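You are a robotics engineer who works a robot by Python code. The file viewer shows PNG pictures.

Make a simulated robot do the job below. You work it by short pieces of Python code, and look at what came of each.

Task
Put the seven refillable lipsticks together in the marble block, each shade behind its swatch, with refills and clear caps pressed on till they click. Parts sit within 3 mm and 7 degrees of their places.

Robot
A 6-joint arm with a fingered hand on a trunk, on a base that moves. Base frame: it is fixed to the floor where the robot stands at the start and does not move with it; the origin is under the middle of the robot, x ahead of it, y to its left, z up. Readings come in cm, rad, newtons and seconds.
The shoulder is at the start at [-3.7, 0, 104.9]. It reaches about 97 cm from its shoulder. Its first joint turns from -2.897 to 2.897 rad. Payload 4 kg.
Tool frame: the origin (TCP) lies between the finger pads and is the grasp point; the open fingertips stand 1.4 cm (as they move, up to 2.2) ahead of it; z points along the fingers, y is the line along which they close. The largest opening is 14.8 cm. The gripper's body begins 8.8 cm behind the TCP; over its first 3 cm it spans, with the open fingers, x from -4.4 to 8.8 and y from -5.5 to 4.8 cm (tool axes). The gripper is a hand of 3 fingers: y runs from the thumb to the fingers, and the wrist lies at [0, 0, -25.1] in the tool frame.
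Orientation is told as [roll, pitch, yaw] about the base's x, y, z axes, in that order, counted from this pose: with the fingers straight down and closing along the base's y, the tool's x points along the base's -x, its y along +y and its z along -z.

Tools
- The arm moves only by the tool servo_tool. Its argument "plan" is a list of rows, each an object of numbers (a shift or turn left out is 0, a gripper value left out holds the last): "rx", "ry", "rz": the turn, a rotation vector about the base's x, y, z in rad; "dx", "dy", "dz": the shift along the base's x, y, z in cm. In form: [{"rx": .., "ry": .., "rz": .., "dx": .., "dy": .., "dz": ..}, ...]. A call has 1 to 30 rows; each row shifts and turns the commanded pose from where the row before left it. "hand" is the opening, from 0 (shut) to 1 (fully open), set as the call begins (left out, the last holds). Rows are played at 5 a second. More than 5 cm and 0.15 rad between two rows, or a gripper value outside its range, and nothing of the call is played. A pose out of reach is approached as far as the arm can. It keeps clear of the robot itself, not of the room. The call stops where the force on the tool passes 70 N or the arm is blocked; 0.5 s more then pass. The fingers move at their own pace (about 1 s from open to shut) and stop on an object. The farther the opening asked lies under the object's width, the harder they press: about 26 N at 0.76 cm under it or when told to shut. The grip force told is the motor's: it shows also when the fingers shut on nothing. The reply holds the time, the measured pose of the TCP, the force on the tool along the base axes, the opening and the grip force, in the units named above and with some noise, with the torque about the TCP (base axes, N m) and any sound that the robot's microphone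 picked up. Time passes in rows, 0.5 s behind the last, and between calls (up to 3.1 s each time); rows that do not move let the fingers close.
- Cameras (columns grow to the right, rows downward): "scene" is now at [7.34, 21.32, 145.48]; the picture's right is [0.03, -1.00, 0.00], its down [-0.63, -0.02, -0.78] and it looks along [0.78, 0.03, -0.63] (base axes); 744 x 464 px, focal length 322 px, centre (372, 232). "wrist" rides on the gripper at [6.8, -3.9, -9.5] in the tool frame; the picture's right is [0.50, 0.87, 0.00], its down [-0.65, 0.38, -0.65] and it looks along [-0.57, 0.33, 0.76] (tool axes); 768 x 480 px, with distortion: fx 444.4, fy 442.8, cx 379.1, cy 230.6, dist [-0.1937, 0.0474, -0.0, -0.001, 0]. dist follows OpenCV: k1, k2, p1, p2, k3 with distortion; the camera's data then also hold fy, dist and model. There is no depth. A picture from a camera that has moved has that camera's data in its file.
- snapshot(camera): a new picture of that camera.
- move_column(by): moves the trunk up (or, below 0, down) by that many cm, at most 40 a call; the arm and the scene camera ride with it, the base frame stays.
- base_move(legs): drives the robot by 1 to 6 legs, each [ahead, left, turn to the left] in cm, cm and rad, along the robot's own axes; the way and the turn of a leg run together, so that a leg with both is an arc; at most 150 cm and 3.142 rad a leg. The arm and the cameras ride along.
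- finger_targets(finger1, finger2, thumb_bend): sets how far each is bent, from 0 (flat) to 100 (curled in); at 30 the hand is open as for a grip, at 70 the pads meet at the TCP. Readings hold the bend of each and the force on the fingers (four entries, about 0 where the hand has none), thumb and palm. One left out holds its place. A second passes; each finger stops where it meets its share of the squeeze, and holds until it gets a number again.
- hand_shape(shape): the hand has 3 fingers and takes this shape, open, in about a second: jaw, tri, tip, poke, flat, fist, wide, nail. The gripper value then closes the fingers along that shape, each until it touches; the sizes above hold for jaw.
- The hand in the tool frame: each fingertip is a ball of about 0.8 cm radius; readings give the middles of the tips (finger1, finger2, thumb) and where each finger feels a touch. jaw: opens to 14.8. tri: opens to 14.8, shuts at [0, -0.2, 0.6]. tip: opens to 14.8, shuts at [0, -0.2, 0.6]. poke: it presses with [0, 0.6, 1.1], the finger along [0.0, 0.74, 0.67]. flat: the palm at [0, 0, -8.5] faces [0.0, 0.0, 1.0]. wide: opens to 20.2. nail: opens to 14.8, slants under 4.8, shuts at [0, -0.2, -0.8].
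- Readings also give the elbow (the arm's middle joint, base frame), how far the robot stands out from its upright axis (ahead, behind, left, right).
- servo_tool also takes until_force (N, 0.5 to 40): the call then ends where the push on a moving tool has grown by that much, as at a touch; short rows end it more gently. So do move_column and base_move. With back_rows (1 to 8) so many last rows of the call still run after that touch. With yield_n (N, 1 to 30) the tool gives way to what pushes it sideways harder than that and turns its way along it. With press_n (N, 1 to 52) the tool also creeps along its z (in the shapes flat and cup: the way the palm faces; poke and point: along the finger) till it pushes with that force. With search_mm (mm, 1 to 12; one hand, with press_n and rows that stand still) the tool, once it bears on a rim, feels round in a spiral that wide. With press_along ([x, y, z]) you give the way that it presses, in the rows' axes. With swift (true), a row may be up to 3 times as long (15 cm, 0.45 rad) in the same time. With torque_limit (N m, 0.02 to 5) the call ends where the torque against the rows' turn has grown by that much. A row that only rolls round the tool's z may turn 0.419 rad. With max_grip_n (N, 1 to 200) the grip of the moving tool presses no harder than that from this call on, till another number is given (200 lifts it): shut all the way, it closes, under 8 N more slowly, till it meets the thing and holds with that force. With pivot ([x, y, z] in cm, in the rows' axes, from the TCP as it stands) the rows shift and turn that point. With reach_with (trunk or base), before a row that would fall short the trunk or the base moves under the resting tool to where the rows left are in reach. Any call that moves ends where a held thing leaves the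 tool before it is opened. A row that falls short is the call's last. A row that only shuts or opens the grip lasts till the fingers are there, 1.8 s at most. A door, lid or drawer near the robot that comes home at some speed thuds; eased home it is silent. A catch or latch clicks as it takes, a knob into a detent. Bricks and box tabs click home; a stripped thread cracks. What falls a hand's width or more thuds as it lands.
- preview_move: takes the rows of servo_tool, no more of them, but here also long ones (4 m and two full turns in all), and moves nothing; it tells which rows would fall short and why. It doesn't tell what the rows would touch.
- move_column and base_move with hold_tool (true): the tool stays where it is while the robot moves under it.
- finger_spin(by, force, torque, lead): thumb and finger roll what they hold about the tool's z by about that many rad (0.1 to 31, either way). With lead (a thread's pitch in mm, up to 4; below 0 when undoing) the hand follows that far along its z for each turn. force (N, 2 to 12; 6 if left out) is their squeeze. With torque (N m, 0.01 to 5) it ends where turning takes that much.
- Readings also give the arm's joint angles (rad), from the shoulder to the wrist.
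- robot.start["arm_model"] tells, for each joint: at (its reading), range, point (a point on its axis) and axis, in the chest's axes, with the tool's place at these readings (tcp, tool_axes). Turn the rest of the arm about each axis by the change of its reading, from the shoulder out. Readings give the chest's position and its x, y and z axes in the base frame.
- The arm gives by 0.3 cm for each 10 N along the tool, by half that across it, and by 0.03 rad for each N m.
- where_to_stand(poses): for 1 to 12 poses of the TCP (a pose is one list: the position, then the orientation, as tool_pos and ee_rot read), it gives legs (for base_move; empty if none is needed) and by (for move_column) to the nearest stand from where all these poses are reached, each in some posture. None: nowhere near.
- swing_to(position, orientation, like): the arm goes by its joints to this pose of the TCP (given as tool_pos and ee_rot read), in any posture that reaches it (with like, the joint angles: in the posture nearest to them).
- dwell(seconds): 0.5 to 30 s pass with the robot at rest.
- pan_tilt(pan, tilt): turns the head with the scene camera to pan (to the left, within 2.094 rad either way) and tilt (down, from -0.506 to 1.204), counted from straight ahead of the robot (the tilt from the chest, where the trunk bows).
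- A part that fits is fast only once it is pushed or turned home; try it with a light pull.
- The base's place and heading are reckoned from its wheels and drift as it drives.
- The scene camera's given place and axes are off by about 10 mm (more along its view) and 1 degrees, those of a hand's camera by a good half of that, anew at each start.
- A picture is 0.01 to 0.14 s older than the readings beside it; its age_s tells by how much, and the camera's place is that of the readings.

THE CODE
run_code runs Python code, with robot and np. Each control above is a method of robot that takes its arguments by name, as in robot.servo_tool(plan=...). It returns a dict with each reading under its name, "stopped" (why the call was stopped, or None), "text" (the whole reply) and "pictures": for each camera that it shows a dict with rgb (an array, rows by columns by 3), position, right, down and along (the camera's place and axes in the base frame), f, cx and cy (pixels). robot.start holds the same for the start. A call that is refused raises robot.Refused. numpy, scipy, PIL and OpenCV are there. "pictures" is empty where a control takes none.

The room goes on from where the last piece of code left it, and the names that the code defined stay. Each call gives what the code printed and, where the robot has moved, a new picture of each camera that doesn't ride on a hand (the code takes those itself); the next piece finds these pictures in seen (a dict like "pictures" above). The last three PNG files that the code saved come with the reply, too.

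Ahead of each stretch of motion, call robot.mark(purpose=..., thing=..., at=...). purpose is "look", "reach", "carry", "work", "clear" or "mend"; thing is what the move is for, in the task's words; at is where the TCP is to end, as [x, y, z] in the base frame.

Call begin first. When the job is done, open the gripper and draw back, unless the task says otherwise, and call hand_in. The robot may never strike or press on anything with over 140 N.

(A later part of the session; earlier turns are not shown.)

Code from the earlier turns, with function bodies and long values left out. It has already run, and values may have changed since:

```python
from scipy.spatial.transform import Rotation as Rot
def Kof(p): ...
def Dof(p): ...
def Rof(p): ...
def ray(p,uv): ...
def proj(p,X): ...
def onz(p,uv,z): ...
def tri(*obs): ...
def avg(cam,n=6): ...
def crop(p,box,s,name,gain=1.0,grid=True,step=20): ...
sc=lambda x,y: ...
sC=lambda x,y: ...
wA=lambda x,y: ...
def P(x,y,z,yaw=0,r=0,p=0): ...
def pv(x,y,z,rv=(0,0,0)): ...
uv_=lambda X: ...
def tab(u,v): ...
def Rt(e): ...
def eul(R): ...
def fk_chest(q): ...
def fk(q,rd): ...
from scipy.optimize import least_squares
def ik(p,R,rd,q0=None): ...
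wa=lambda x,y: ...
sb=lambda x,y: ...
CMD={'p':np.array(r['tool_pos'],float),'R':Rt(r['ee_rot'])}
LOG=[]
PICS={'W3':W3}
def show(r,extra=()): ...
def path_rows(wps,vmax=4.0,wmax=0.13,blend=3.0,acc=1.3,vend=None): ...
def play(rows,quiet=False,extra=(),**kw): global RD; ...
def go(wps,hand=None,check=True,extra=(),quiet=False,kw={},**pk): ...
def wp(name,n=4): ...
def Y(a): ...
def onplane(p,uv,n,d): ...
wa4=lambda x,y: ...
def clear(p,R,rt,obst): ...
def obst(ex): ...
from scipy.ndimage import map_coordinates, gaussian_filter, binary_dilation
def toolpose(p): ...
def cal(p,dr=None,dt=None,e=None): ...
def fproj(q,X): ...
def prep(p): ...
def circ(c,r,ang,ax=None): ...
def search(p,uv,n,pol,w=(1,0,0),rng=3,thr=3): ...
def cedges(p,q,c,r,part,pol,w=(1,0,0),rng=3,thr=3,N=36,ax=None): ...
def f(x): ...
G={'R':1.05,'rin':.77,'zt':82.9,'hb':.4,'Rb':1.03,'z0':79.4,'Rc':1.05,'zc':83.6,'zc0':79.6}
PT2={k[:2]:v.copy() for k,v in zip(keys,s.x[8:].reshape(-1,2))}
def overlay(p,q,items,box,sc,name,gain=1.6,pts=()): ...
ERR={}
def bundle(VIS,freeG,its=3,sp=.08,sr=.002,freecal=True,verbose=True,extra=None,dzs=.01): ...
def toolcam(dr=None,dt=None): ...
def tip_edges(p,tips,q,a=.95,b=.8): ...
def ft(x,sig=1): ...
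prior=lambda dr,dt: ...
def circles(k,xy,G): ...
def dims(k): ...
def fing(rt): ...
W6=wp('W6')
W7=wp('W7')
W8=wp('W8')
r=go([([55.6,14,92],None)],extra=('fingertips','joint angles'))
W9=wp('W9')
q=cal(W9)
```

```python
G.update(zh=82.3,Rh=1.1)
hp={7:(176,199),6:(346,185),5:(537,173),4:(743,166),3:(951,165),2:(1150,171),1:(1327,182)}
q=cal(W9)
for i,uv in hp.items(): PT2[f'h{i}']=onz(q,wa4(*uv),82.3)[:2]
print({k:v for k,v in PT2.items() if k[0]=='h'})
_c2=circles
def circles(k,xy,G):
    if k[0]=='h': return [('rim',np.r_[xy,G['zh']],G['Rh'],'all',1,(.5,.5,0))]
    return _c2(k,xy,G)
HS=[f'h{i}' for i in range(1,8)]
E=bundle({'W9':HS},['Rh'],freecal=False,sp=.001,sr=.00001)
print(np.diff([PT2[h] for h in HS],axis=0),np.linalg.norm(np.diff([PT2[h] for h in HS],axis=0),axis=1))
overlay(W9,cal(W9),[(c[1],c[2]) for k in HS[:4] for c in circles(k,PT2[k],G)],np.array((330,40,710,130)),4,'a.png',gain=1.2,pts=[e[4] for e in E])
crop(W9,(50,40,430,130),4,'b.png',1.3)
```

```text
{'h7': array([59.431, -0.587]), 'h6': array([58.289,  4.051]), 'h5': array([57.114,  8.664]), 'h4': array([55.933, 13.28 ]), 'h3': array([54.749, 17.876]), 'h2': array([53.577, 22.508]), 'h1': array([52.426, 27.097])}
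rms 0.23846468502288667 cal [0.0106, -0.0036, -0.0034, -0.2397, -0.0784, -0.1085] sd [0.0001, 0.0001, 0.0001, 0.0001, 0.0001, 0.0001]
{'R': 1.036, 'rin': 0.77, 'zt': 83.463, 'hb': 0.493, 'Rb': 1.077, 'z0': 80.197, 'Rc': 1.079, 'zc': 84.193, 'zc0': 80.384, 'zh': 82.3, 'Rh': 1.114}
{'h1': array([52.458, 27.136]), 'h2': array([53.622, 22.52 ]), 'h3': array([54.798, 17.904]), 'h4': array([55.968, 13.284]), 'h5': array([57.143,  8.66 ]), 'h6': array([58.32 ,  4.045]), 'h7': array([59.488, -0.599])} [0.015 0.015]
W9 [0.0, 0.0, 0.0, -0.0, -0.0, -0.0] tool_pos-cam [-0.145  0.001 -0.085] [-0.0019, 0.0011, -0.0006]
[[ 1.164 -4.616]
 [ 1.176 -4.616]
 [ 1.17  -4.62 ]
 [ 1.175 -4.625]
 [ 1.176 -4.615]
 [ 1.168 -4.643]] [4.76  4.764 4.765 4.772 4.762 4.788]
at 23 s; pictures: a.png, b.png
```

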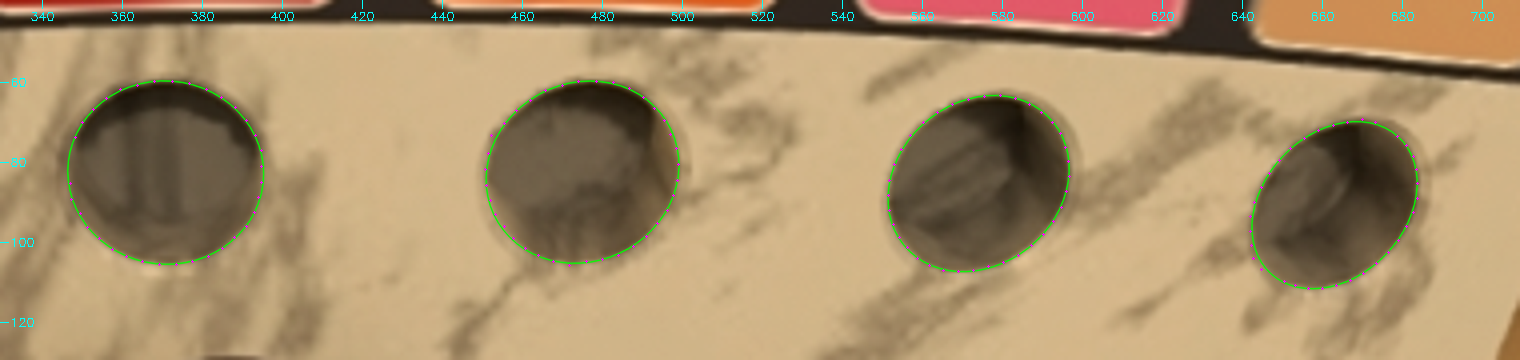

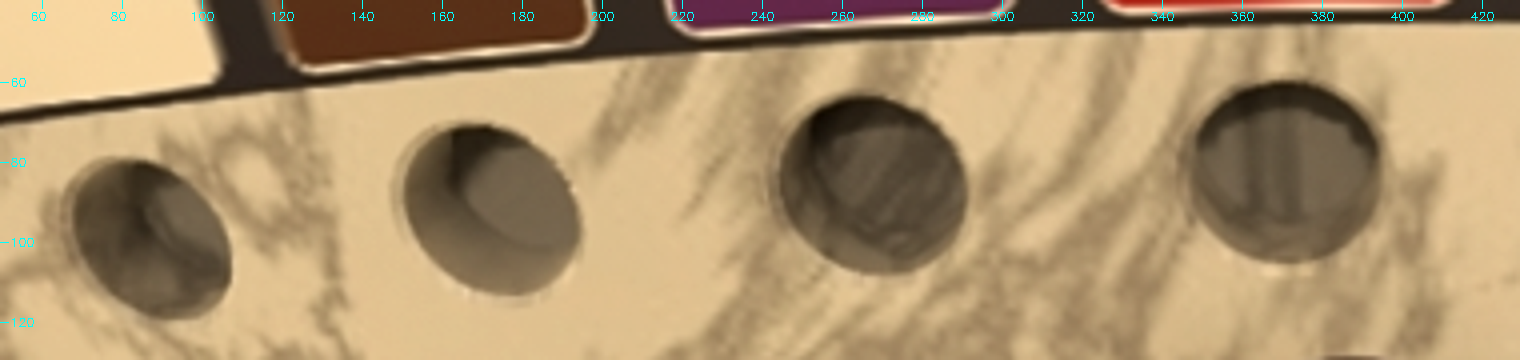

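```python
def axm(a): return Rot.from_rotvec([a[0],a[1],0]).as_matrix()
def nomask(p):
    prep(p);return {'rgb':p['rgb'],'f32':p['f32'],'fm':np.zeros_like(p['fm'])}
UPT=np.diag([1.,-1,-1])  # part frame (z up) in tool axes
def fit_held(p,model,x0,free=(),par=None,its=4,prior=None,name=None,box=(290,90,490,290),verbose=True):
    """x=(ref point xyz in tool frame, tilt rx, ry). model(par)-> list of (h,r,a_from,a_to,pol,w,rng) ; angle 0 = toward camera"""
    q=toolcam();pp=nomask(p);x=np.array(x0,float);par=dict(par or {})
    def pts(x,par,j,ang):
        h,rr=model(par)[j][:2];A=axm(x[3:5])@UPT;return circ(x[:3]+A[:,2]*h,rr,ang,A),x[:3]+A[:,2]*h
    for it in range(its):
        E=[];A=axm(x[3:5])@UPT;v=A.T@(q['position']-x[:3]);a0=np.arctan2(v[1],v[0])
        for j,(h,rr,a1,a2,pol,w,rng) in enumerate(model(par)):
            ang=a0+np.linspace(a1,a2,max(4,int((a2-a1)*9)));X,c=pts(x,par,j,ang);uv=fproj(q,X);t=fproj(q,pts(x,par,j,ang+.01)[0])-uv
            n=np.c_[t[:,1],-t[:,0]];n/=np.linalg.norm(n,axis=1)[:,None];n*=np.sign(((uv-fproj(q,c))*n).sum(1))[:,None]
            e,ok=search(pp,uv,n,pol,w,rng if it<2 else 2,1.5);E.append((j,ang[ok],e[ok],n[ok]))
        def f(y):
            g=dict(par);g.update(zip(free,y[5:]));d=np.concatenate([((fproj(q,pts(y,g,j,a)[0])-e)*n).sum(1) for j,a,e,n in E if len(a)])
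            d=np.sign(d)*np.sqrt(2*.16*(np.sqrt(1+d*d/.16)-1))/.6
            return np.r_[d,prior(y) if prior else []]
        s=least_squares(f,np.r_[x,[par[k] for k in free]]);x=s.x[:5];par.update(zip(free,s.x[5:]))
    sd=np.sqrt(np.diag(np.linalg.pinv(s.jac.T@s.jac)));A=axm(x[3:5])@UPT
    if verbose:print('held',x,'sd',sd,'rms',round(.6*np.sqrt(np.mean(s.fun**2)),2),{k:round(float(par[k]),3) for k in free},[len(e[1]) for e in E])
    if name:overlay(p,q,[(x[:3]+A[:,2]*m[0],m[1],A) for m in model(par)],np.array(box),5,name,gain=1.8,pts=[e[2] for e in E])
    return x,A,par
BP={'R':1.05,'H':3.3,'hb':.45,'Rband':1.07,'rin':.76}
def mbase(g): return [(0,g['R'],-1.2,1.2,1,(1,0,0),5),(0,g['R'],1.65,2.3,1,(.5,.5,.5),5),(0,g['R'],2.3,3.98,1,(0,.7,.7),5),(0,g['R'],3.98,4.63,1,(.5,.5,.5),5),(-g['hb'],g['Rband'],-.9,.9,-1,(1,0,0),5),(-g['H'],g['R'],-.95,.95,1,(1,0,0),6),(0,g['rin'],-np.pi,np.pi,1,(2,2,1),3)]
r=go([([52.4,27.2,89],None),([52.4,27.2,86.6],None)],vend=.6,extra=('fingertips','joint angles'))
W10=wp('W10');q=cal(W10)
E=bundle({'W9':HS,'W10':HS[:3]},['Rh','zh'],freecal=False,its=4)
overlay(W10,cal(W10,e=ERR['W10']),[(c[1],c[2]) for k in HS[:3] for c in circles(k,PT2[k],G)],np.array((60,40,500,290)),3,'a.png',gain=1.2,pts=[e[4] for e in E if e[0]=='W10'])
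for n in('W7','W8','W9','W10'):
    x,A,par=fit_held(PICS[n],mbase,[0,0,-.2,0,0],free=('H','hb','rin'),par=BP,name='b.png')
```

```text
time:25.2 | tool_pos:[52.48, 26.99, 86.61] | ee_rot:[0.001, 0.001, -0.301] | contact_force:[0.0, -0.5, -0.8] | wrist_torque:[0.04, 0.03, -0.01] | grip_width:1.83 | gripper_force:9.0 | fingertips:[[1.39, 0.82, 0.61], [-1.32, 0.69, 0.52], [-0.02, -1.73, 0.57]] | joint angles:[-0.749, 0.85, 0.0, 1.485, -0.096, 0.733, 0.047]
   >> touch: [[1.1, 0.46, 0.63], [-0.75, 0.39, 0.49], [0.1, -1.15, 0.45]]
   >> joints allow a turn about the tool's z of: [2.967, -2.967]
rms 0.314156390855731 cal [0.0106, -0.0036, -0.0034, -0.2397, -0.0784, -0.1085] sd [0.0001, 0.0001, 0.0001, 0.0001, 0.0001, 0.0001]
{'R': 1.036, 'rin': 0.77, 'zt': 83.463, 'hb': 0.493, 'Rb': 1.077, 'z0': 80.197, 'Rc': 1.079, 'zc': 84.193, 'zc0': 80.384, 'zh': 82.201, 'Rh': 1.12}
{'h1': array([52.444, 27.162]), 'h2': array([53.618, 22.538]), 'h3': array([54.813, 17.909]), 'h4': array([55.99 , 13.269]), 'h5': array([57.178,  8.624]), 'h6': array([58.368,  3.985]), 'h7': array([59.549, -0.685])} [0.079 0.089]
W9 [-0.0151, -0.009, -0.0122, -0.0012, -0.0002, 0.001] tool_pos-cam [-0.145  0.001 -0.085] [-0.0019, 0.0011, -0.0006]
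W10 [0.0151, 0.009, 0.0122, 0.0004, 0.0001, -0.0009] tool_pos-cam [ 0.132 -0.143  0.136] [-0.0004, -0.0032, -0.0019]
held [ 0.059 -0.078 -0.249 -0.02  -0.038] sd [0.029 0.018 0.043 0.006 0.009 0.081 0.015 0.004] rms 0.49 {'H': 3.272, 'hb': 0.382, 'rin': 0.759} [21, 5, 15, 5, 16, 17, 54]
held [ 0.126 -0.11  -0.29  -0.027 -0.046] sd [0.031 0.019 0.045 0.006 0.009 0.087 0.016 0.004] rms 0.49 {'H': 3.213, 'hb': 0.368, 'rin': 0.755} [21, 5, 15, 5, 16, 17, 53]
held [ 0.143 -0.121 -0.324 -0.022 -0.037] sd [0.031 0.019 0.045 0.006 0.009 0.083 0.015 0.004] rms 0.48 {'H': 3.139, 'hb': 0.373, 'rin': 0.751} [21, 5, 15, 5, 16, 17, 50]
held [ 0.037 -0.046 -0.265 -0.009 -0.039] sd [0.035 0.021 0.051 0.007 0.009 0.089 0.016 0.005] rms 0.53 {'H': 3.264, 'hb': 0.379, 'rin': 0.759} [19, 5, 15, 5, 16, 17, 48]
at 25 s; pictures: scene, a.png, b.png
```

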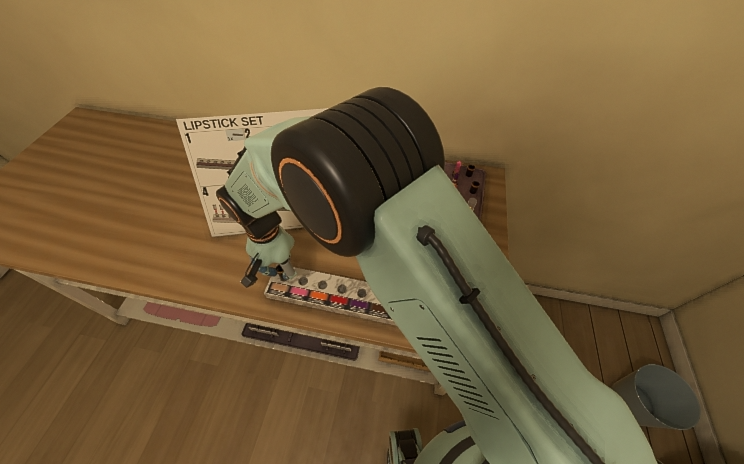

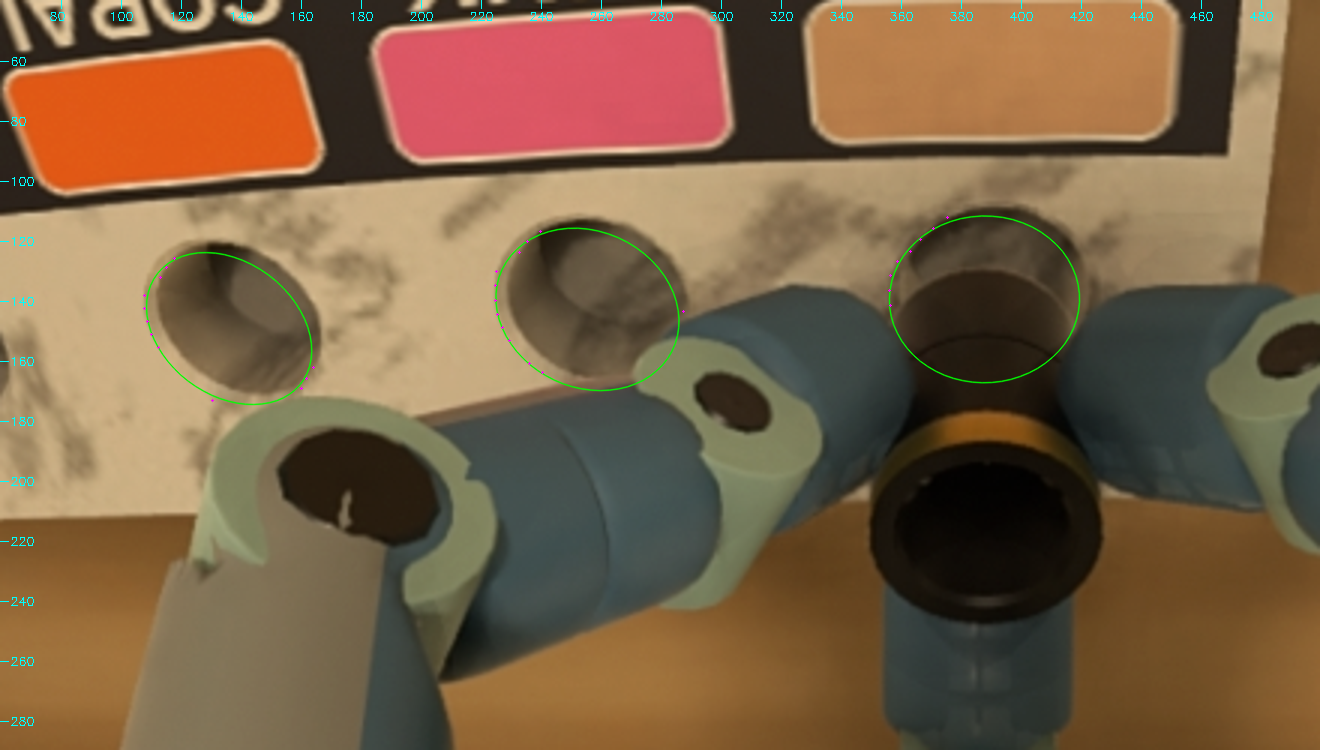

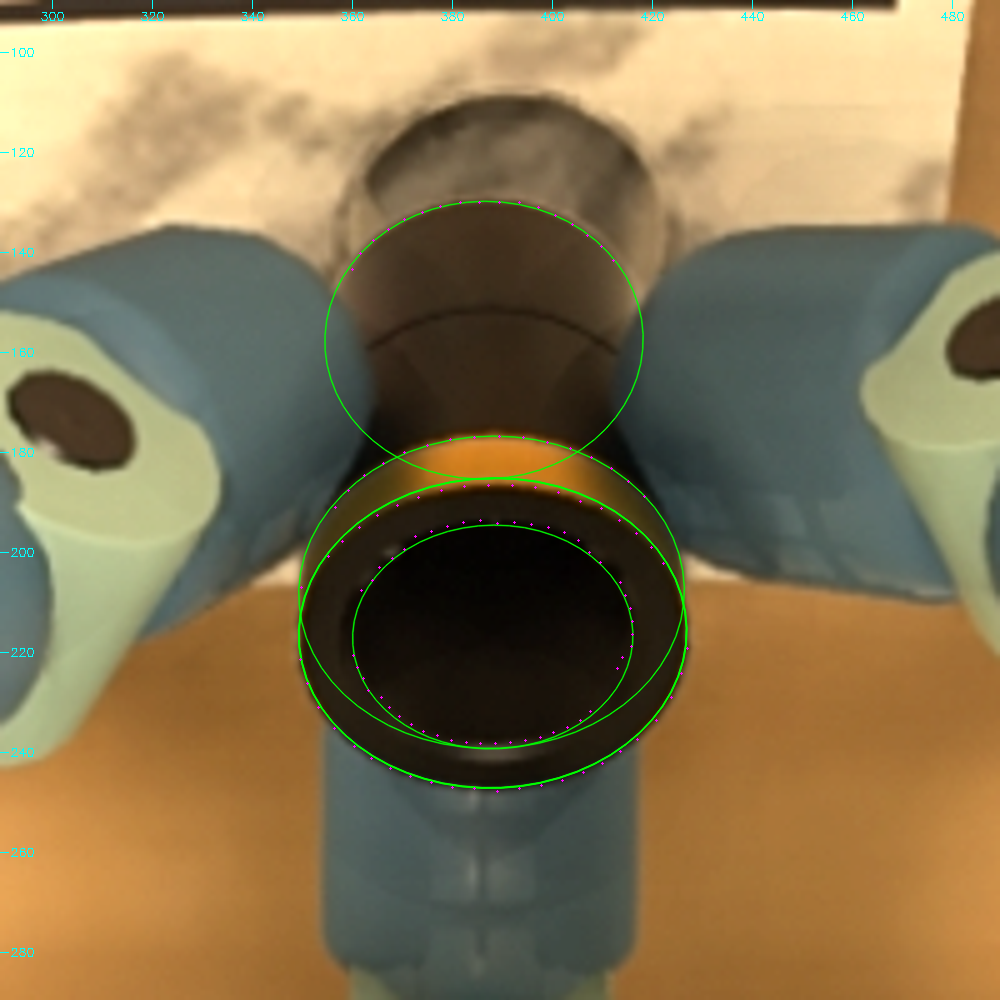

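```python
def align(n,ks,rngs=(8,5,3,2),sp=.15,sr=.003):
    p=PICS[n];er=np.zeros(6)
    for rg in rngs:
        q=cal(p,e=er);E=[]
        for k in ks:
            for (nm,c,rr,part,pol,w) in circles(k,PT2[k],G):
                a,e,nn=cedges(p,q,c,rr,part,pol,w,rng=rg)
                if len(a)>3:E.append((c,rr,a,e,nn))
        def f(x):
            q=cal(p,e=x);d=np.concatenate([((fproj(q,circ(c,rr,a))-e)*nn).sum(1) for c,rr,a,e,nn in E])
            return np.r_[np.sign(d)*np.sqrt(2*.25*(np.sqrt(1+d*d/.25)-1)),x/np.r_[[sp]*3,[sr]*3]]
        s=least_squares(f,er);er=s.x
    ERR[n]=er;return er
print(align('W10',HS[:3]))
E=bundle({'W9':HS,'W10':HS[:3]},['Rh','zh'],freecal=False,its=3)
print(np.linalg.norm(np.diff([PT2[h] for h in HS],axis=0),axis=1))
overlay(W10,cal(W10,e=ERR['W10']),[(c[1],c[2]) for k in HS[:3] for c in circles(k,PT2[k],G)],np.array((60,40,500,290)),3,'a.png',gain=1.2,pts=[e[4] for e in E if e[0]=='W10'])
BP={'R':1.05,'H':3.3,'hb':.42,'ha':.08,'Rband':1.07,'rin':.76,'hin':0.0}
def mbase(g): return [(-g['ha'],g['Rband'],-1.1,1.1,1,(1,0,0),5),(0,g['R'],1.65,2.3,1,(.5,.5,.5),5),(0,g['R'],2.3,3.98,1,(0,.7,.7),5),(0,g['R'],3.98,4.63,1,(.5,.5,.5),5),(-g['hb'],g['Rband'],-.9,.9,-1,(1,0,0),5),(-g['H'],g['R'],-.95,.95,1,(1,0,0),6),(-g['hin'],g['rin'],-np.pi,np.pi,1,(2,2,1),3)]
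x,A,BP=fit_held(W6,mbase,[0,0,-.2,0,0],free=('H','hb','ha','rin','hin'),par=BP,prior=lambda y:y[3:5]/.001)
for n in('W7','W8','W9','W10'):
    x,A,par=fit_held(PICS[n],mbase,[0,0,-.2,0,0],par=BP,name='b.png')
    print('   bottom',x[:3]-A[:,2]*BP['H'])
```

```text
[ 0.099 -0.094  0.129 -0.    -0.     0.   ]
rms 0.25231824352264837 cal [0.0106, -0.0036, -0.0034, -0.2397, -0.0784, -0.1085] sd [0.0001, 0.0001, 0.0001, 0.0001, 0.0001, 0.0001]
{'R': 1.036, 'rin': 0.77, 'zt': 83.463, 'hb': 0.493, 'Rb': 1.077, 'z0': 80.197, 'Rc': 1.079, 'zc': 84.193, 'zc0': 80.384, 'zh': 81.96, 'Rh': 1.13}
{'h1': array([52.464, 27.31 ]), 'h2': array([53.651, 22.635]), 'h3': array([54.852, 17.95 ]), 'h4': array([56.043, 13.263]), 'h5': array([57.241,  8.568]), 'h6': array([58.441,  3.881]), 'h7': array([59.633, -0.837])} [0.076 0.09 ]
W9 [-0.0402, -0.029, -0.0454, -0.001, 0.0002, 0.0007] tool_pos-cam [-0.145  0.001 -0.085] [-0.0019, 0.0011, -0.0006]
W10 [0.0403, 0.029, 0.0454, 0.0002, -0.0001, -0.0003] tool_pos-cam [ 0.132 -0.143  0.136] [-0.0004, -0.0032, -0.0019]
[4.823 4.837 4.836 4.846 4.838 4.866]
held [ 0.    -0.042 -0.19   0.    -0.   ] sd [0.052 0.032 0.063 0.001 0.001 0.059 0.033 0.029 0.007 0.015] rms 0.24 {'H': 3.301, 'hb': 0.482, 'ha': 0.018, 'rin': 0.775, 'hin': 0.103} [19, 5, 15, 5, 16, 17, 55]
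held [-0.015 -0.032 -0.205 -0.011 -0.023] sd [0.01  0.007 0.016 0.003 0.003] rms 0.24 {} [19, 5, 15, 5, 16, 17, 55]
   bottom [-0.09   0.003  3.095]
held [ 0.02  -0.044 -0.197 -0.02  -0.036] sd [0.01  0.007 0.016 0.003 0.002] rms 0.2 {} [18, 5, 15, 5, 16, 17, 56]
   bottom [-0.1    0.022  3.101]
held [ 0.024 -0.044 -0.203 -0.019 -0.037] sd [0.01  0.007 0.016 0.003 0.003] rms 0.22 {} [18, 5, 15, 5, 16, 17, 56]
   bottom [-0.098  0.02   3.096]
held [-0.05   0.006 -0.203  0.001 -0.024] sd [0.011 0.007 0.017 0.003 0.003] rms 0.27 {} [17, 5, 15, 5, 16, 17, 49]
   bottom [-0.127  0.003  3.098]
at 25 s; pictures: a.png, b.png
```

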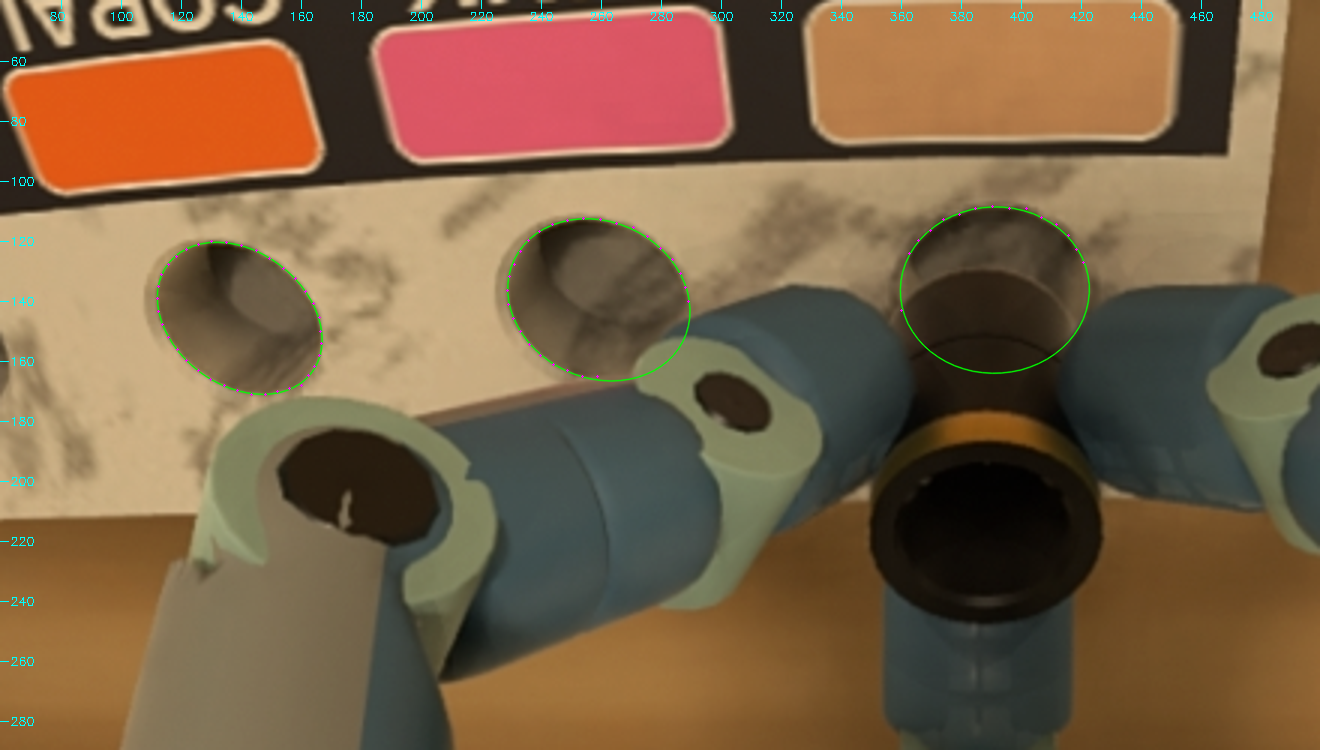

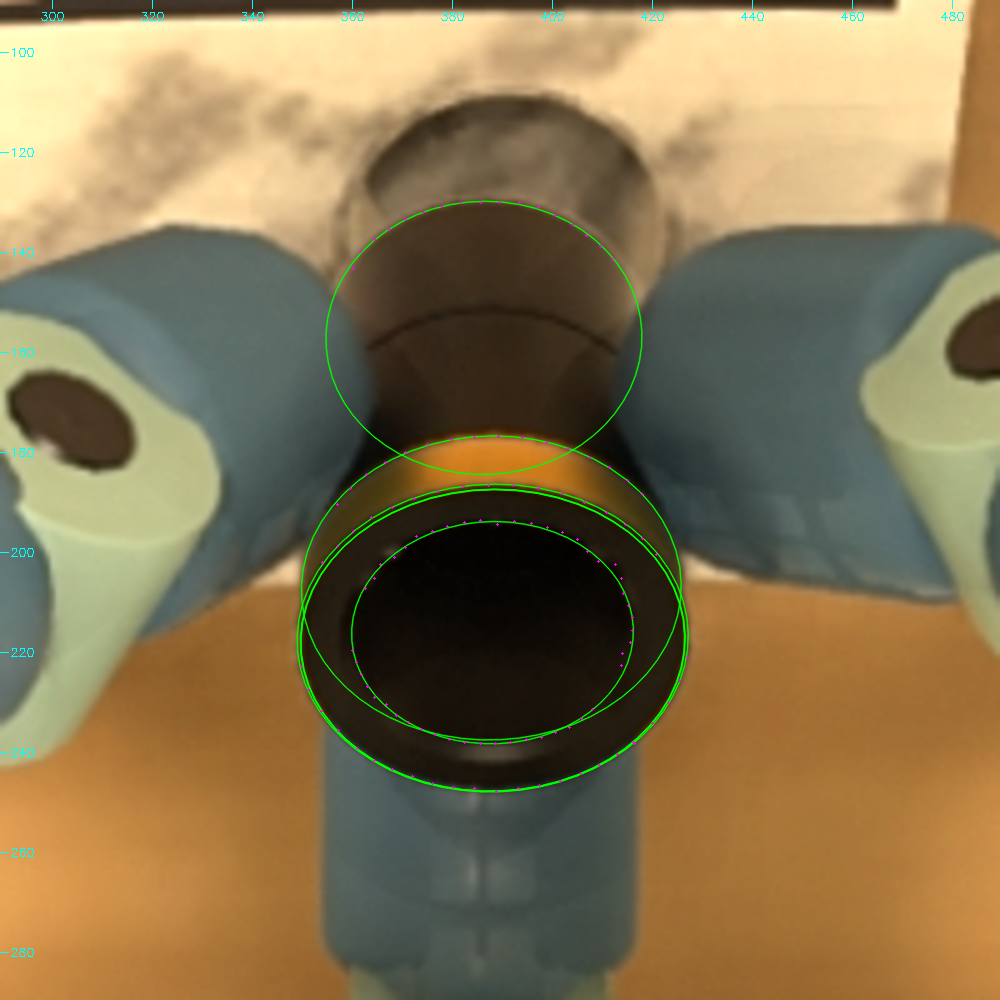

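```python
def truepose(n):
    t,R=toolpose(PICS[n]);e=ERR.get(n,np.zeros(6));return t+e[:3],Rot.from_rotvec(e[3:]).as_matrix()@R
t,R=truepose('W10');foot=t+R@(x[:3]-A[:,2]*BP['H']);print('tool',t,'cmd',CMD['p'],'foot',foot,'hole',PT2['h1'],'axis',R@A[:,2])
d=PT2['h1']-foot[:2];print(d)
rows=[dict(dx=float(d[0]),dy=float(d[1]),dz=-.5)]+[dict(dz=-.4)]*7
r=play(rows,until_force=4,extra=('fingertips',))
W11=wp('W11');print(toolpose(W11)[0])
x,A,par=fit_held(W11,lambda g:[m for i,m in enumerate(mbase(g)) if i!=5],x,par=BP,name='b.png',box=(280,70,500,290))
```

```text
tool [52.388 27.162 86.519] cmd [52.4 27.2 86.6] foot [52.499 27.133 83.421] hole [52.464 27.31 ] axis [-0.018  0.006  1.   ]
[-0.035  0.177]
time:26.8 | tool_pos:[52.16, 27.33, 85.35] | ee_rot:[0.001, 0.003, -0.301] | contact_force:[0.2, 0.2, 0.4] | wrist_torque:[0.01, 0.0, 0.05] | grip_width:1.83 | gripper_force:8.7 | fingertips:[[1.39, 0.82, 0.61], [-1.28, 0.62, 0.6], [-0.02, -1.73, 0.57]]
   >> touch: [[1.13, 0.44, 0.58], [-0.82, 0.33, 0.59], [0.14, -1.2, 0.53]]
   >> joints allow a turn about the tool's z of: [2.967, -2.967]
   >> stopped in row 5: the force on the tool changed by as much as was asked; the commanded pose now lies on the row's line, as far along as the tool got
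[52.258 27.408 85.297]
held [-0.038 -0.018 -0.22   0.001 -0.013] sd [0.024 0.015 0.037 0.009 0.009] rms 0.31 {} [19, 5, 15, 5, 16, 26]
at 27 s; pictures: scene, b.png
```

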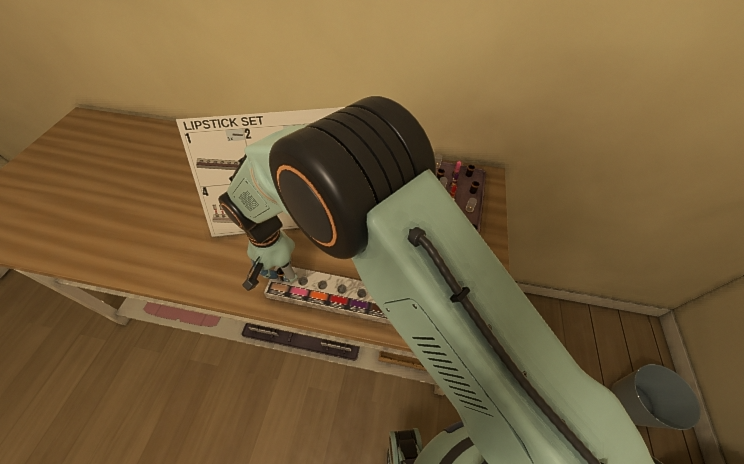

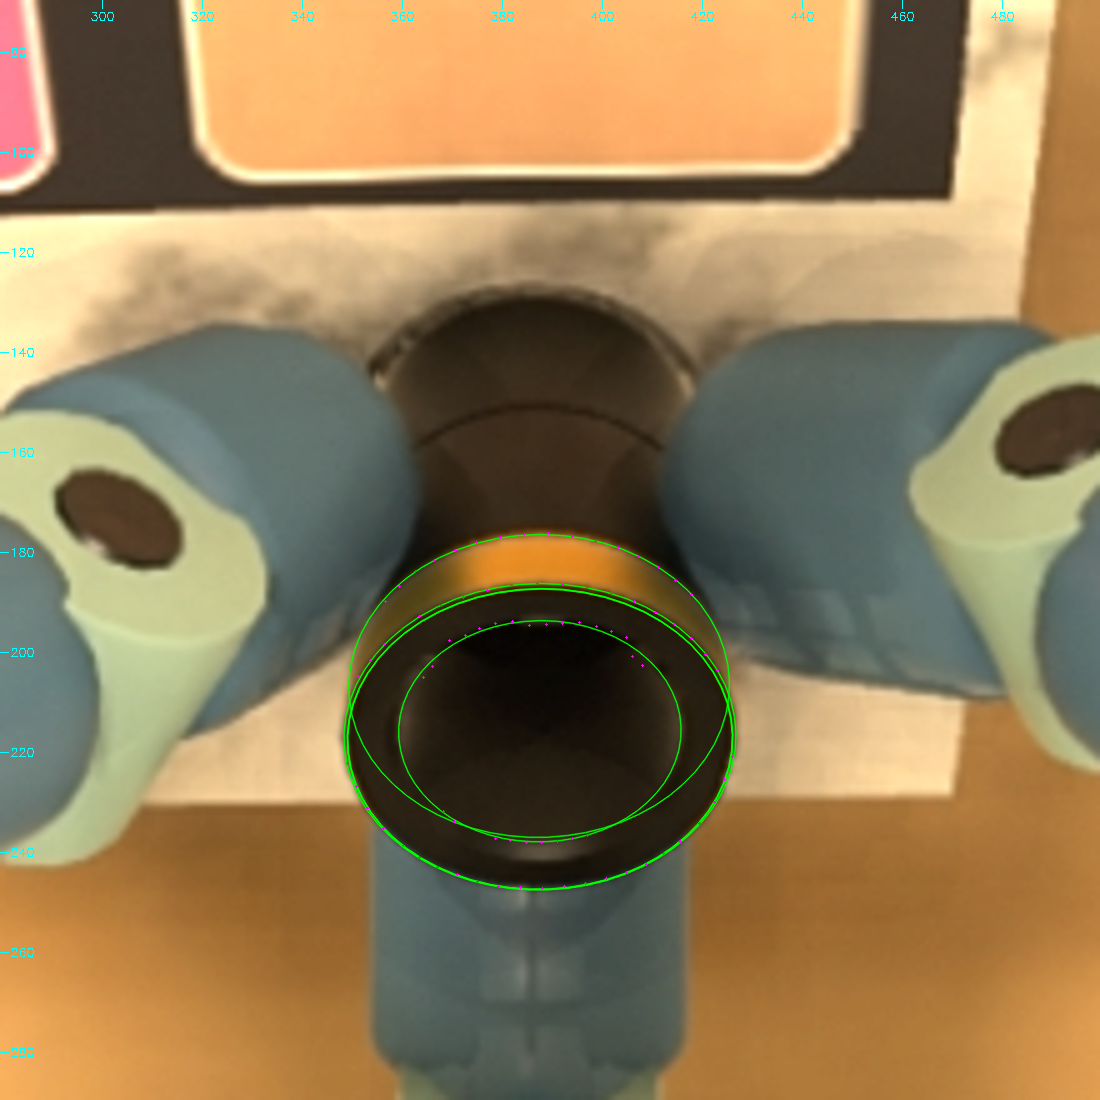

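```python
print(align('W11',HS[1:3]))
t,R=truepose('W11')
x,A,par=fit_held(W11,mbase,x,par=BP)
foot=t+R@(x[:3]-A[:,2]*BP['H']);print('tool',t,'foot',foot,'hole',PT2['h1'],G['zh'])
q=cal(W11,e=ERR['W11'])
overlay(W11,q,[(np.r_[PT2[h],G['zh']],G['Rh']) for h in HS[:3]]+[(np.r_[PT2[h],G['zh']+.12],G['Rh']+.12) for h in HS[:3]],np.array((60,90,460,220)),3.6,'a.png',gain=1.3)
crop(W11,(340,110,440,170),13,'b.png',1.6)
crop(W10,(210,100,440,180),6,'c.png',1.3)
print(LOG[-1][2]['text'])
```

```text
[ 0.078 -0.039 -0.214  0.001  0.     0.001]
held [ 0.028 -0.059 -0.321  0.02   0.005] sd [0.012 0.008 0.019 0.005 0.004] rms 0.42 {} [19, 5, 15, 5, 16, 14, 27]
tool [52.336 27.369 85.084] foot [52.249 27.273 82.104] hole [52.464 27.31 ] 81.96007250276992
time: 26.8
tool_pos: [52.16, 27.33, 85.35]
ee_rot: [0.001, 0.003, -0.301]
contact_force: [0.2, 0.2, 0.4]
wrist_torque: [0.01, 0.0, 0.05]
grip_width: 1.83
gripper_force: 8.7
shape: jaw
bend: [65.0, 67.0, 64.0]
finger forces: [9.5, 4.9, 0.0, 0.0, 9.4, 0.0]
fingertips: [[1.39, 0.82, 0.61], [-1.28, 0.62, 0.6], [-0.02, -1.73, 0.57]]
touch: [[1.13, 0.44, 0.58], [-0.82, 0.33, 0.59], [0.14, -1.2, 0.53]]
joint angles: [-0.749, 0.881, 0.0, 1.475, -0.098, 0.714, 0.051]
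elbow: [45.46, 2.45, 133.79]
joints allow a turn about the tool's z of: [2.967, -2.967]
trunk travel left (down, up): [-30.0, 1.7]
robot x, y, heading: [35.59, -27.64, 0.501]
stands out: [47.1, 26.0, 45.8, 26.0]
chest position: [31.48, -29.58, 115.62]
chest axes: [[0.8728, 0.478, -0.0985], [-0.4804, 0.8771, 0.0], [0.0864, 0.0473, 0.9951]]
head pan, tilt: [-0.049, 0.977]
stops so far: 1
stopped in row 5: the force on the tool changed by as much as was asked; the commanded pose now lies on the row's line, as far along as the tool got
at 27 s; pictures: a.png, b.png, c.png
```

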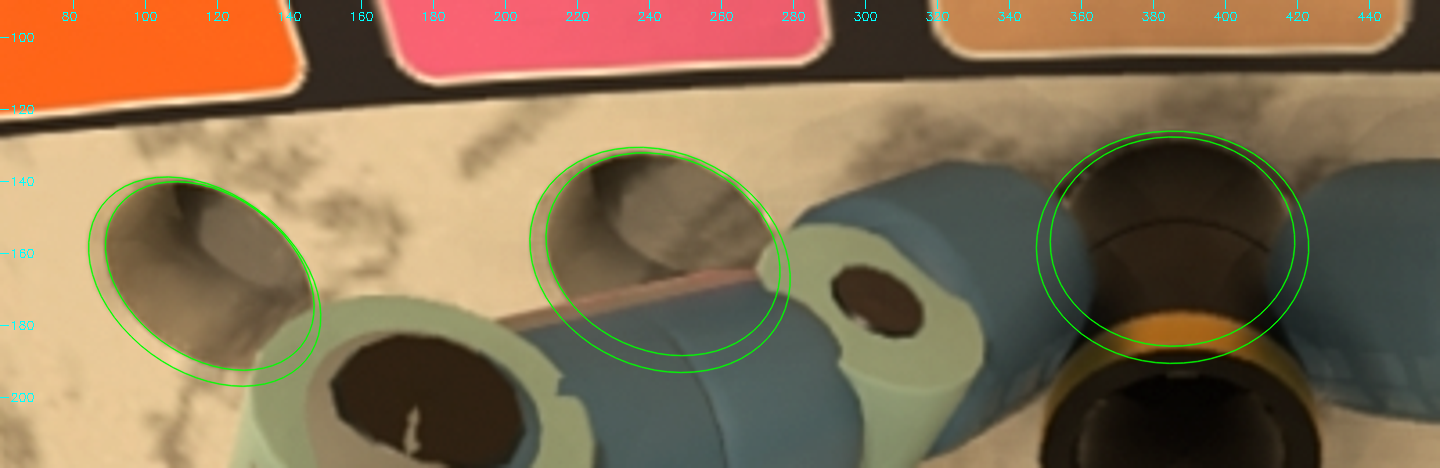

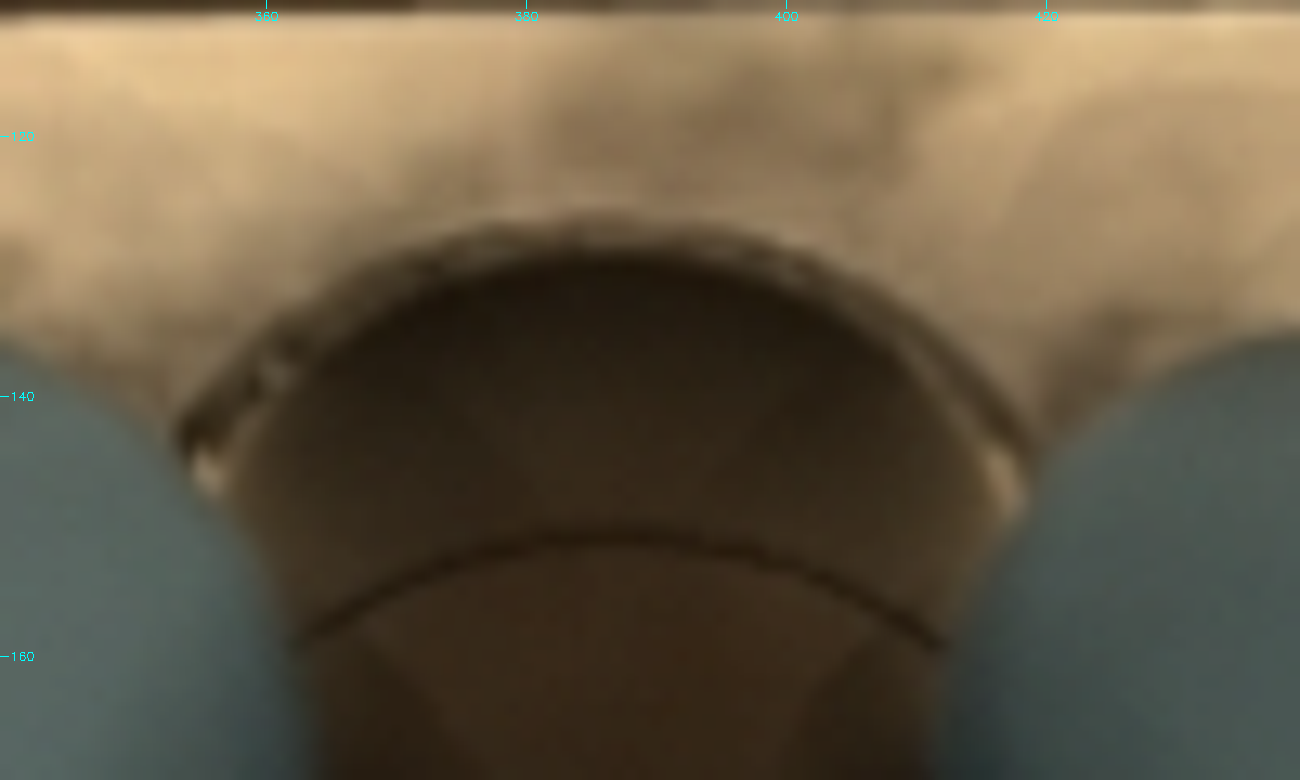

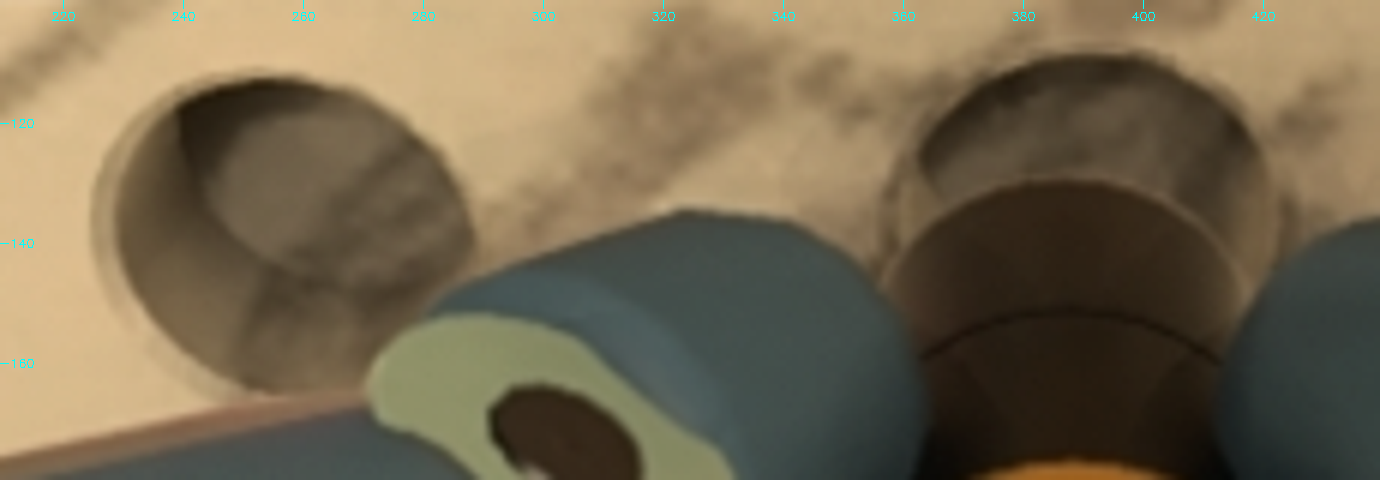

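```python
rows=[dict(dx=.14,dy=.02,dz=0)]+[dict(dz=-.3)]*6
r=play(rows,until_force=7,extra=('fingertips',))
W12=wp('W12');print(toolpose(W12)[0])
print(align('W12',HS[1:3]));t,R=truepose('W12')
mb_top=lambda g:[m for i,m in enumerate(mbase(g)) if i!=5]
x,A,par=fit_held(W12,mb_top,x,par=BP,name='b.png',box=(280,70,500,290))
print('tool',t,'top',t+R@x[:3],R@A[:,2])
```

```text
time:28.6 | tool_pos:[52.42, 27.24, 84.28] | ee_rot:[0.001, 0.003, -0.301] | contact_force:[-1.0, -0.1, -0.1] | wrist_torque:[0.02, 0.03, -0.03] | grip_width:1.83 | gripper_force:12.7 | fingertips:[[1.39, 0.82, 0.61], [-1.15, 0.63, 0.57], [-0.02, -1.73, 0.57]]
   >> touch: [[1.1, 0.49, 0.58], [-0.72, 0.35, 0.57], [0.12, -1.16, 0.48]]
   >> joints allow a turn about the tool's z of: [2.967, -2.967]
   >> stopped in row 7: the force on the tool changed by as much as was asked; the commanded pose now lies on the row's line, as far along as the tool got
[52.467 27.452 84.263]
[-0.016 -0.093 -0.129  0.001  0.     0.   ]
held [-0.011 -0.054 -0.245  0.002  0.006] sd [0.025 0.015 0.037 0.008 0.008] rms 0.27 {} [19, 5, 15, 5, 16, 35]
tool [52.451 27.359 84.134] top [52.446 27.303 84.379] [ 0.009 -0.004  1.   ]
at 29 s; pictures: scene, b.png
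```

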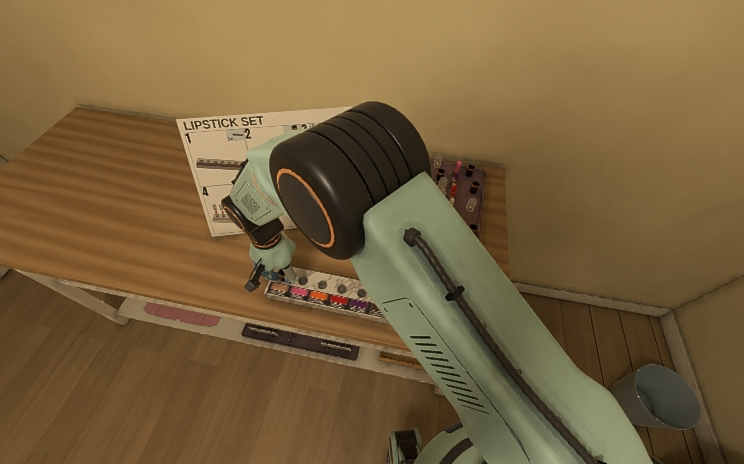

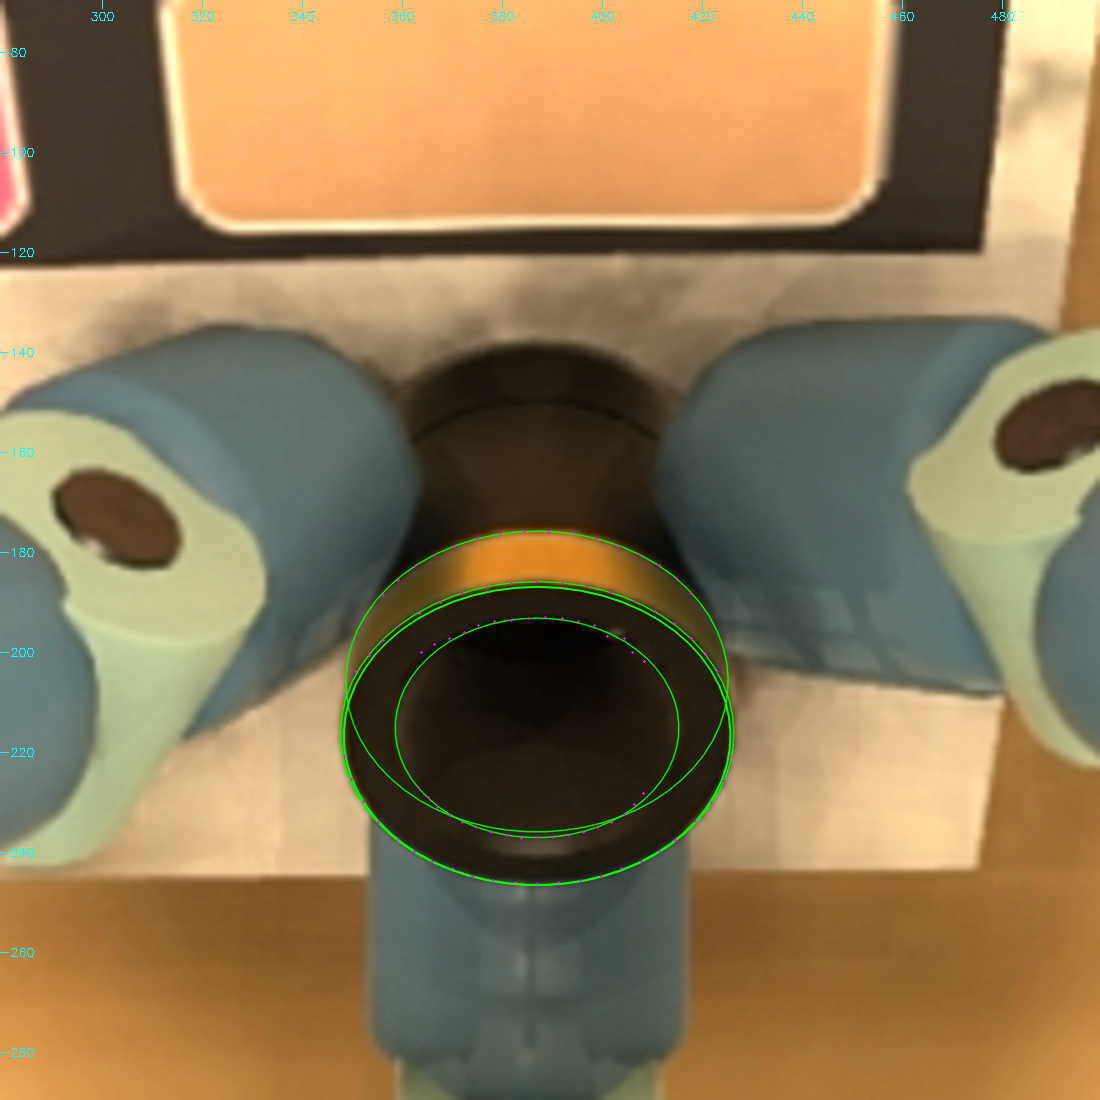

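```python
q=cal(W10,e=ERR['W10'])
overlay(W10,q,[(np.r_[PT2[h],G['zh']-d],G['Rh']) for h in HS[1:3] for d in (0.9,1.4)],np.array((100,100,300,180)),7,'a.png',gain=1.5)
for n,ks in (('W9',HS),('W10',HS[1:3])):
    q=cal(PICS[n],e=ERR[n])
    sc_=[]
    for d in np.arange(.6,1.8,.05):
        v=0
        for h in ks:
            c=np.r_[PT2[h],G['zh']-d];vv=q['position']-c;a=np.arctan2(vv[1],vv[0])+np.pi+np.linspace(-.9,.9,15)
            g=PICS[n]['f32'].mean(2);u1=fproj(q,circ(c,G['Rh']-.05,a));u2=fproj(q,circ(c,G['Rh']+.05,a))
            v+=abs((map_coordinates(g,u1.T[::-1],order=1)-map_coordinates(g,u2.T[::-1],order=1)).mean())
        sc_.append((round(d,2),round(v,1)))
    print([(float(a),float(b)) for a,b in sc_])
```

```text
[(0.6, 27.9), (0.65, 28.8), (0.7, 28.9), (0.75, 28.1), (0.8, 26.6), (0.85, 24.5), (0.9, 22.6), (0.95, 21.4), (1.0, 21.0), (1.05, 22.3), (1.1, 24.1), (1.15, 25.9), (1.2, 25.8), (1.25, 22.9), (1.3, 16.4), (1.35, 6.9), (1.4, 10.6), (1.45, 21.0), (1.5, 24.3), (1.55, 22.1), (1.6, 17.9), (1.65, 14.6), (1.7, 13.9), (1.75, 14.2), (1.8, 15.6)]
[(0.6, 7.7), (0.65, 8.3), (0.7, 9.0), (0.75, 9.5), (0.8, 9.9), (0.85, 9.9), (0.9, 9.4), (0.95, 8.5), (1.0, 8.0), (1.05, 7.8), (1.1, 7.9), (1.15, 8.2), (1.2, 8.4), (1.25, 7.8), (1.3, 5.5), (1.35, 1.2), (1.4, 4.6), (1.45, 9.5), (1.5, 11.7), (1.55, 10.3), (1.6, 8.1), (1.65, 6.3), (1.7, 5.9), (1.75, 5.4), (1.8, 5.6)]
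at 29 s; pictures: a.png
```

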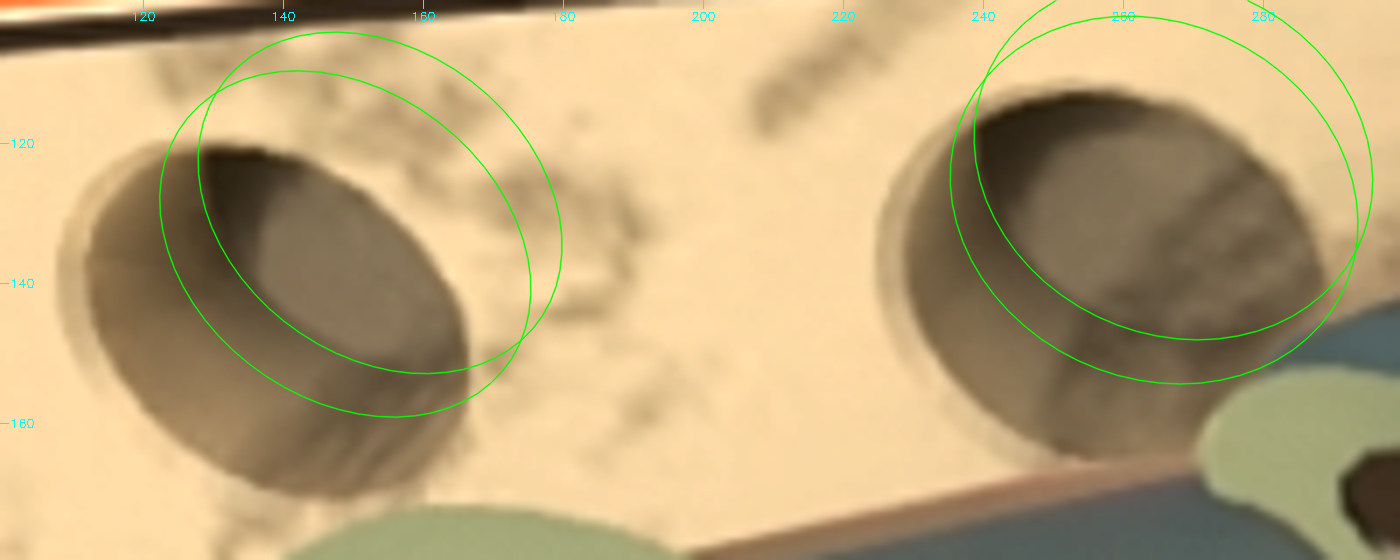

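```python
r=play([dict(dz=0)]*4,press_n=6,extra=('fingertips','finger forces'))
W13=wp('W13');print(toolpose(W13)[0])
print(align('W13',HS[1:3]));t,R=truepose('W13')
x,A,par=fit_held(W13,mb_top,x,par=BP,name='b.png',box=(280,70,500,290))
print('tool',t,'top',t+R@x[:3],R@A[:,2])
```

```text
time:29.6 | tool_pos:[52.44, 27.26, 84.26] | ee_rot:[0.001, 0.003, -0.301] | contact_force:[-2.4, -1.1, 5.7] | wrist_torque:[-0.02, 0.06, -0.02] | grip_width:1.86 | gripper_force:11.2 | fingertips:[[1.5, 0.8, 0.64], [-1.15, 0.63, 0.57], [-0.02, -1.73, 0.57]] | finger forces:[15.3, 7.1, 0.1, 0.0, 14.3, 0.1]
   >> mean force: [-2.53, -1.29, 4.14]
   >> touch: [[1.15, 0.47, 0.69], [-0.63, 0.39, 0.58], [0.15, -1.29, 0.66]]
   >> joints allow a turn about the tool's z of: [2.967, -2.967]
[52.49  27.472 84.247]
[-0.018 -0.083 -0.118  0.001  0.     0.   ]
held [-0.028 -0.052 -0.242  0.02   0.015] sd [0.025 0.015 0.037 0.008 0.008] rms 0.31 {} [19, 5, 15, 5, 16, 35]
tool [52.472 27.389 84.129] top [52.485 27.331 84.371] [0.025 0.011 1.   ]
at 30 s; pictures: scene, b.png
```

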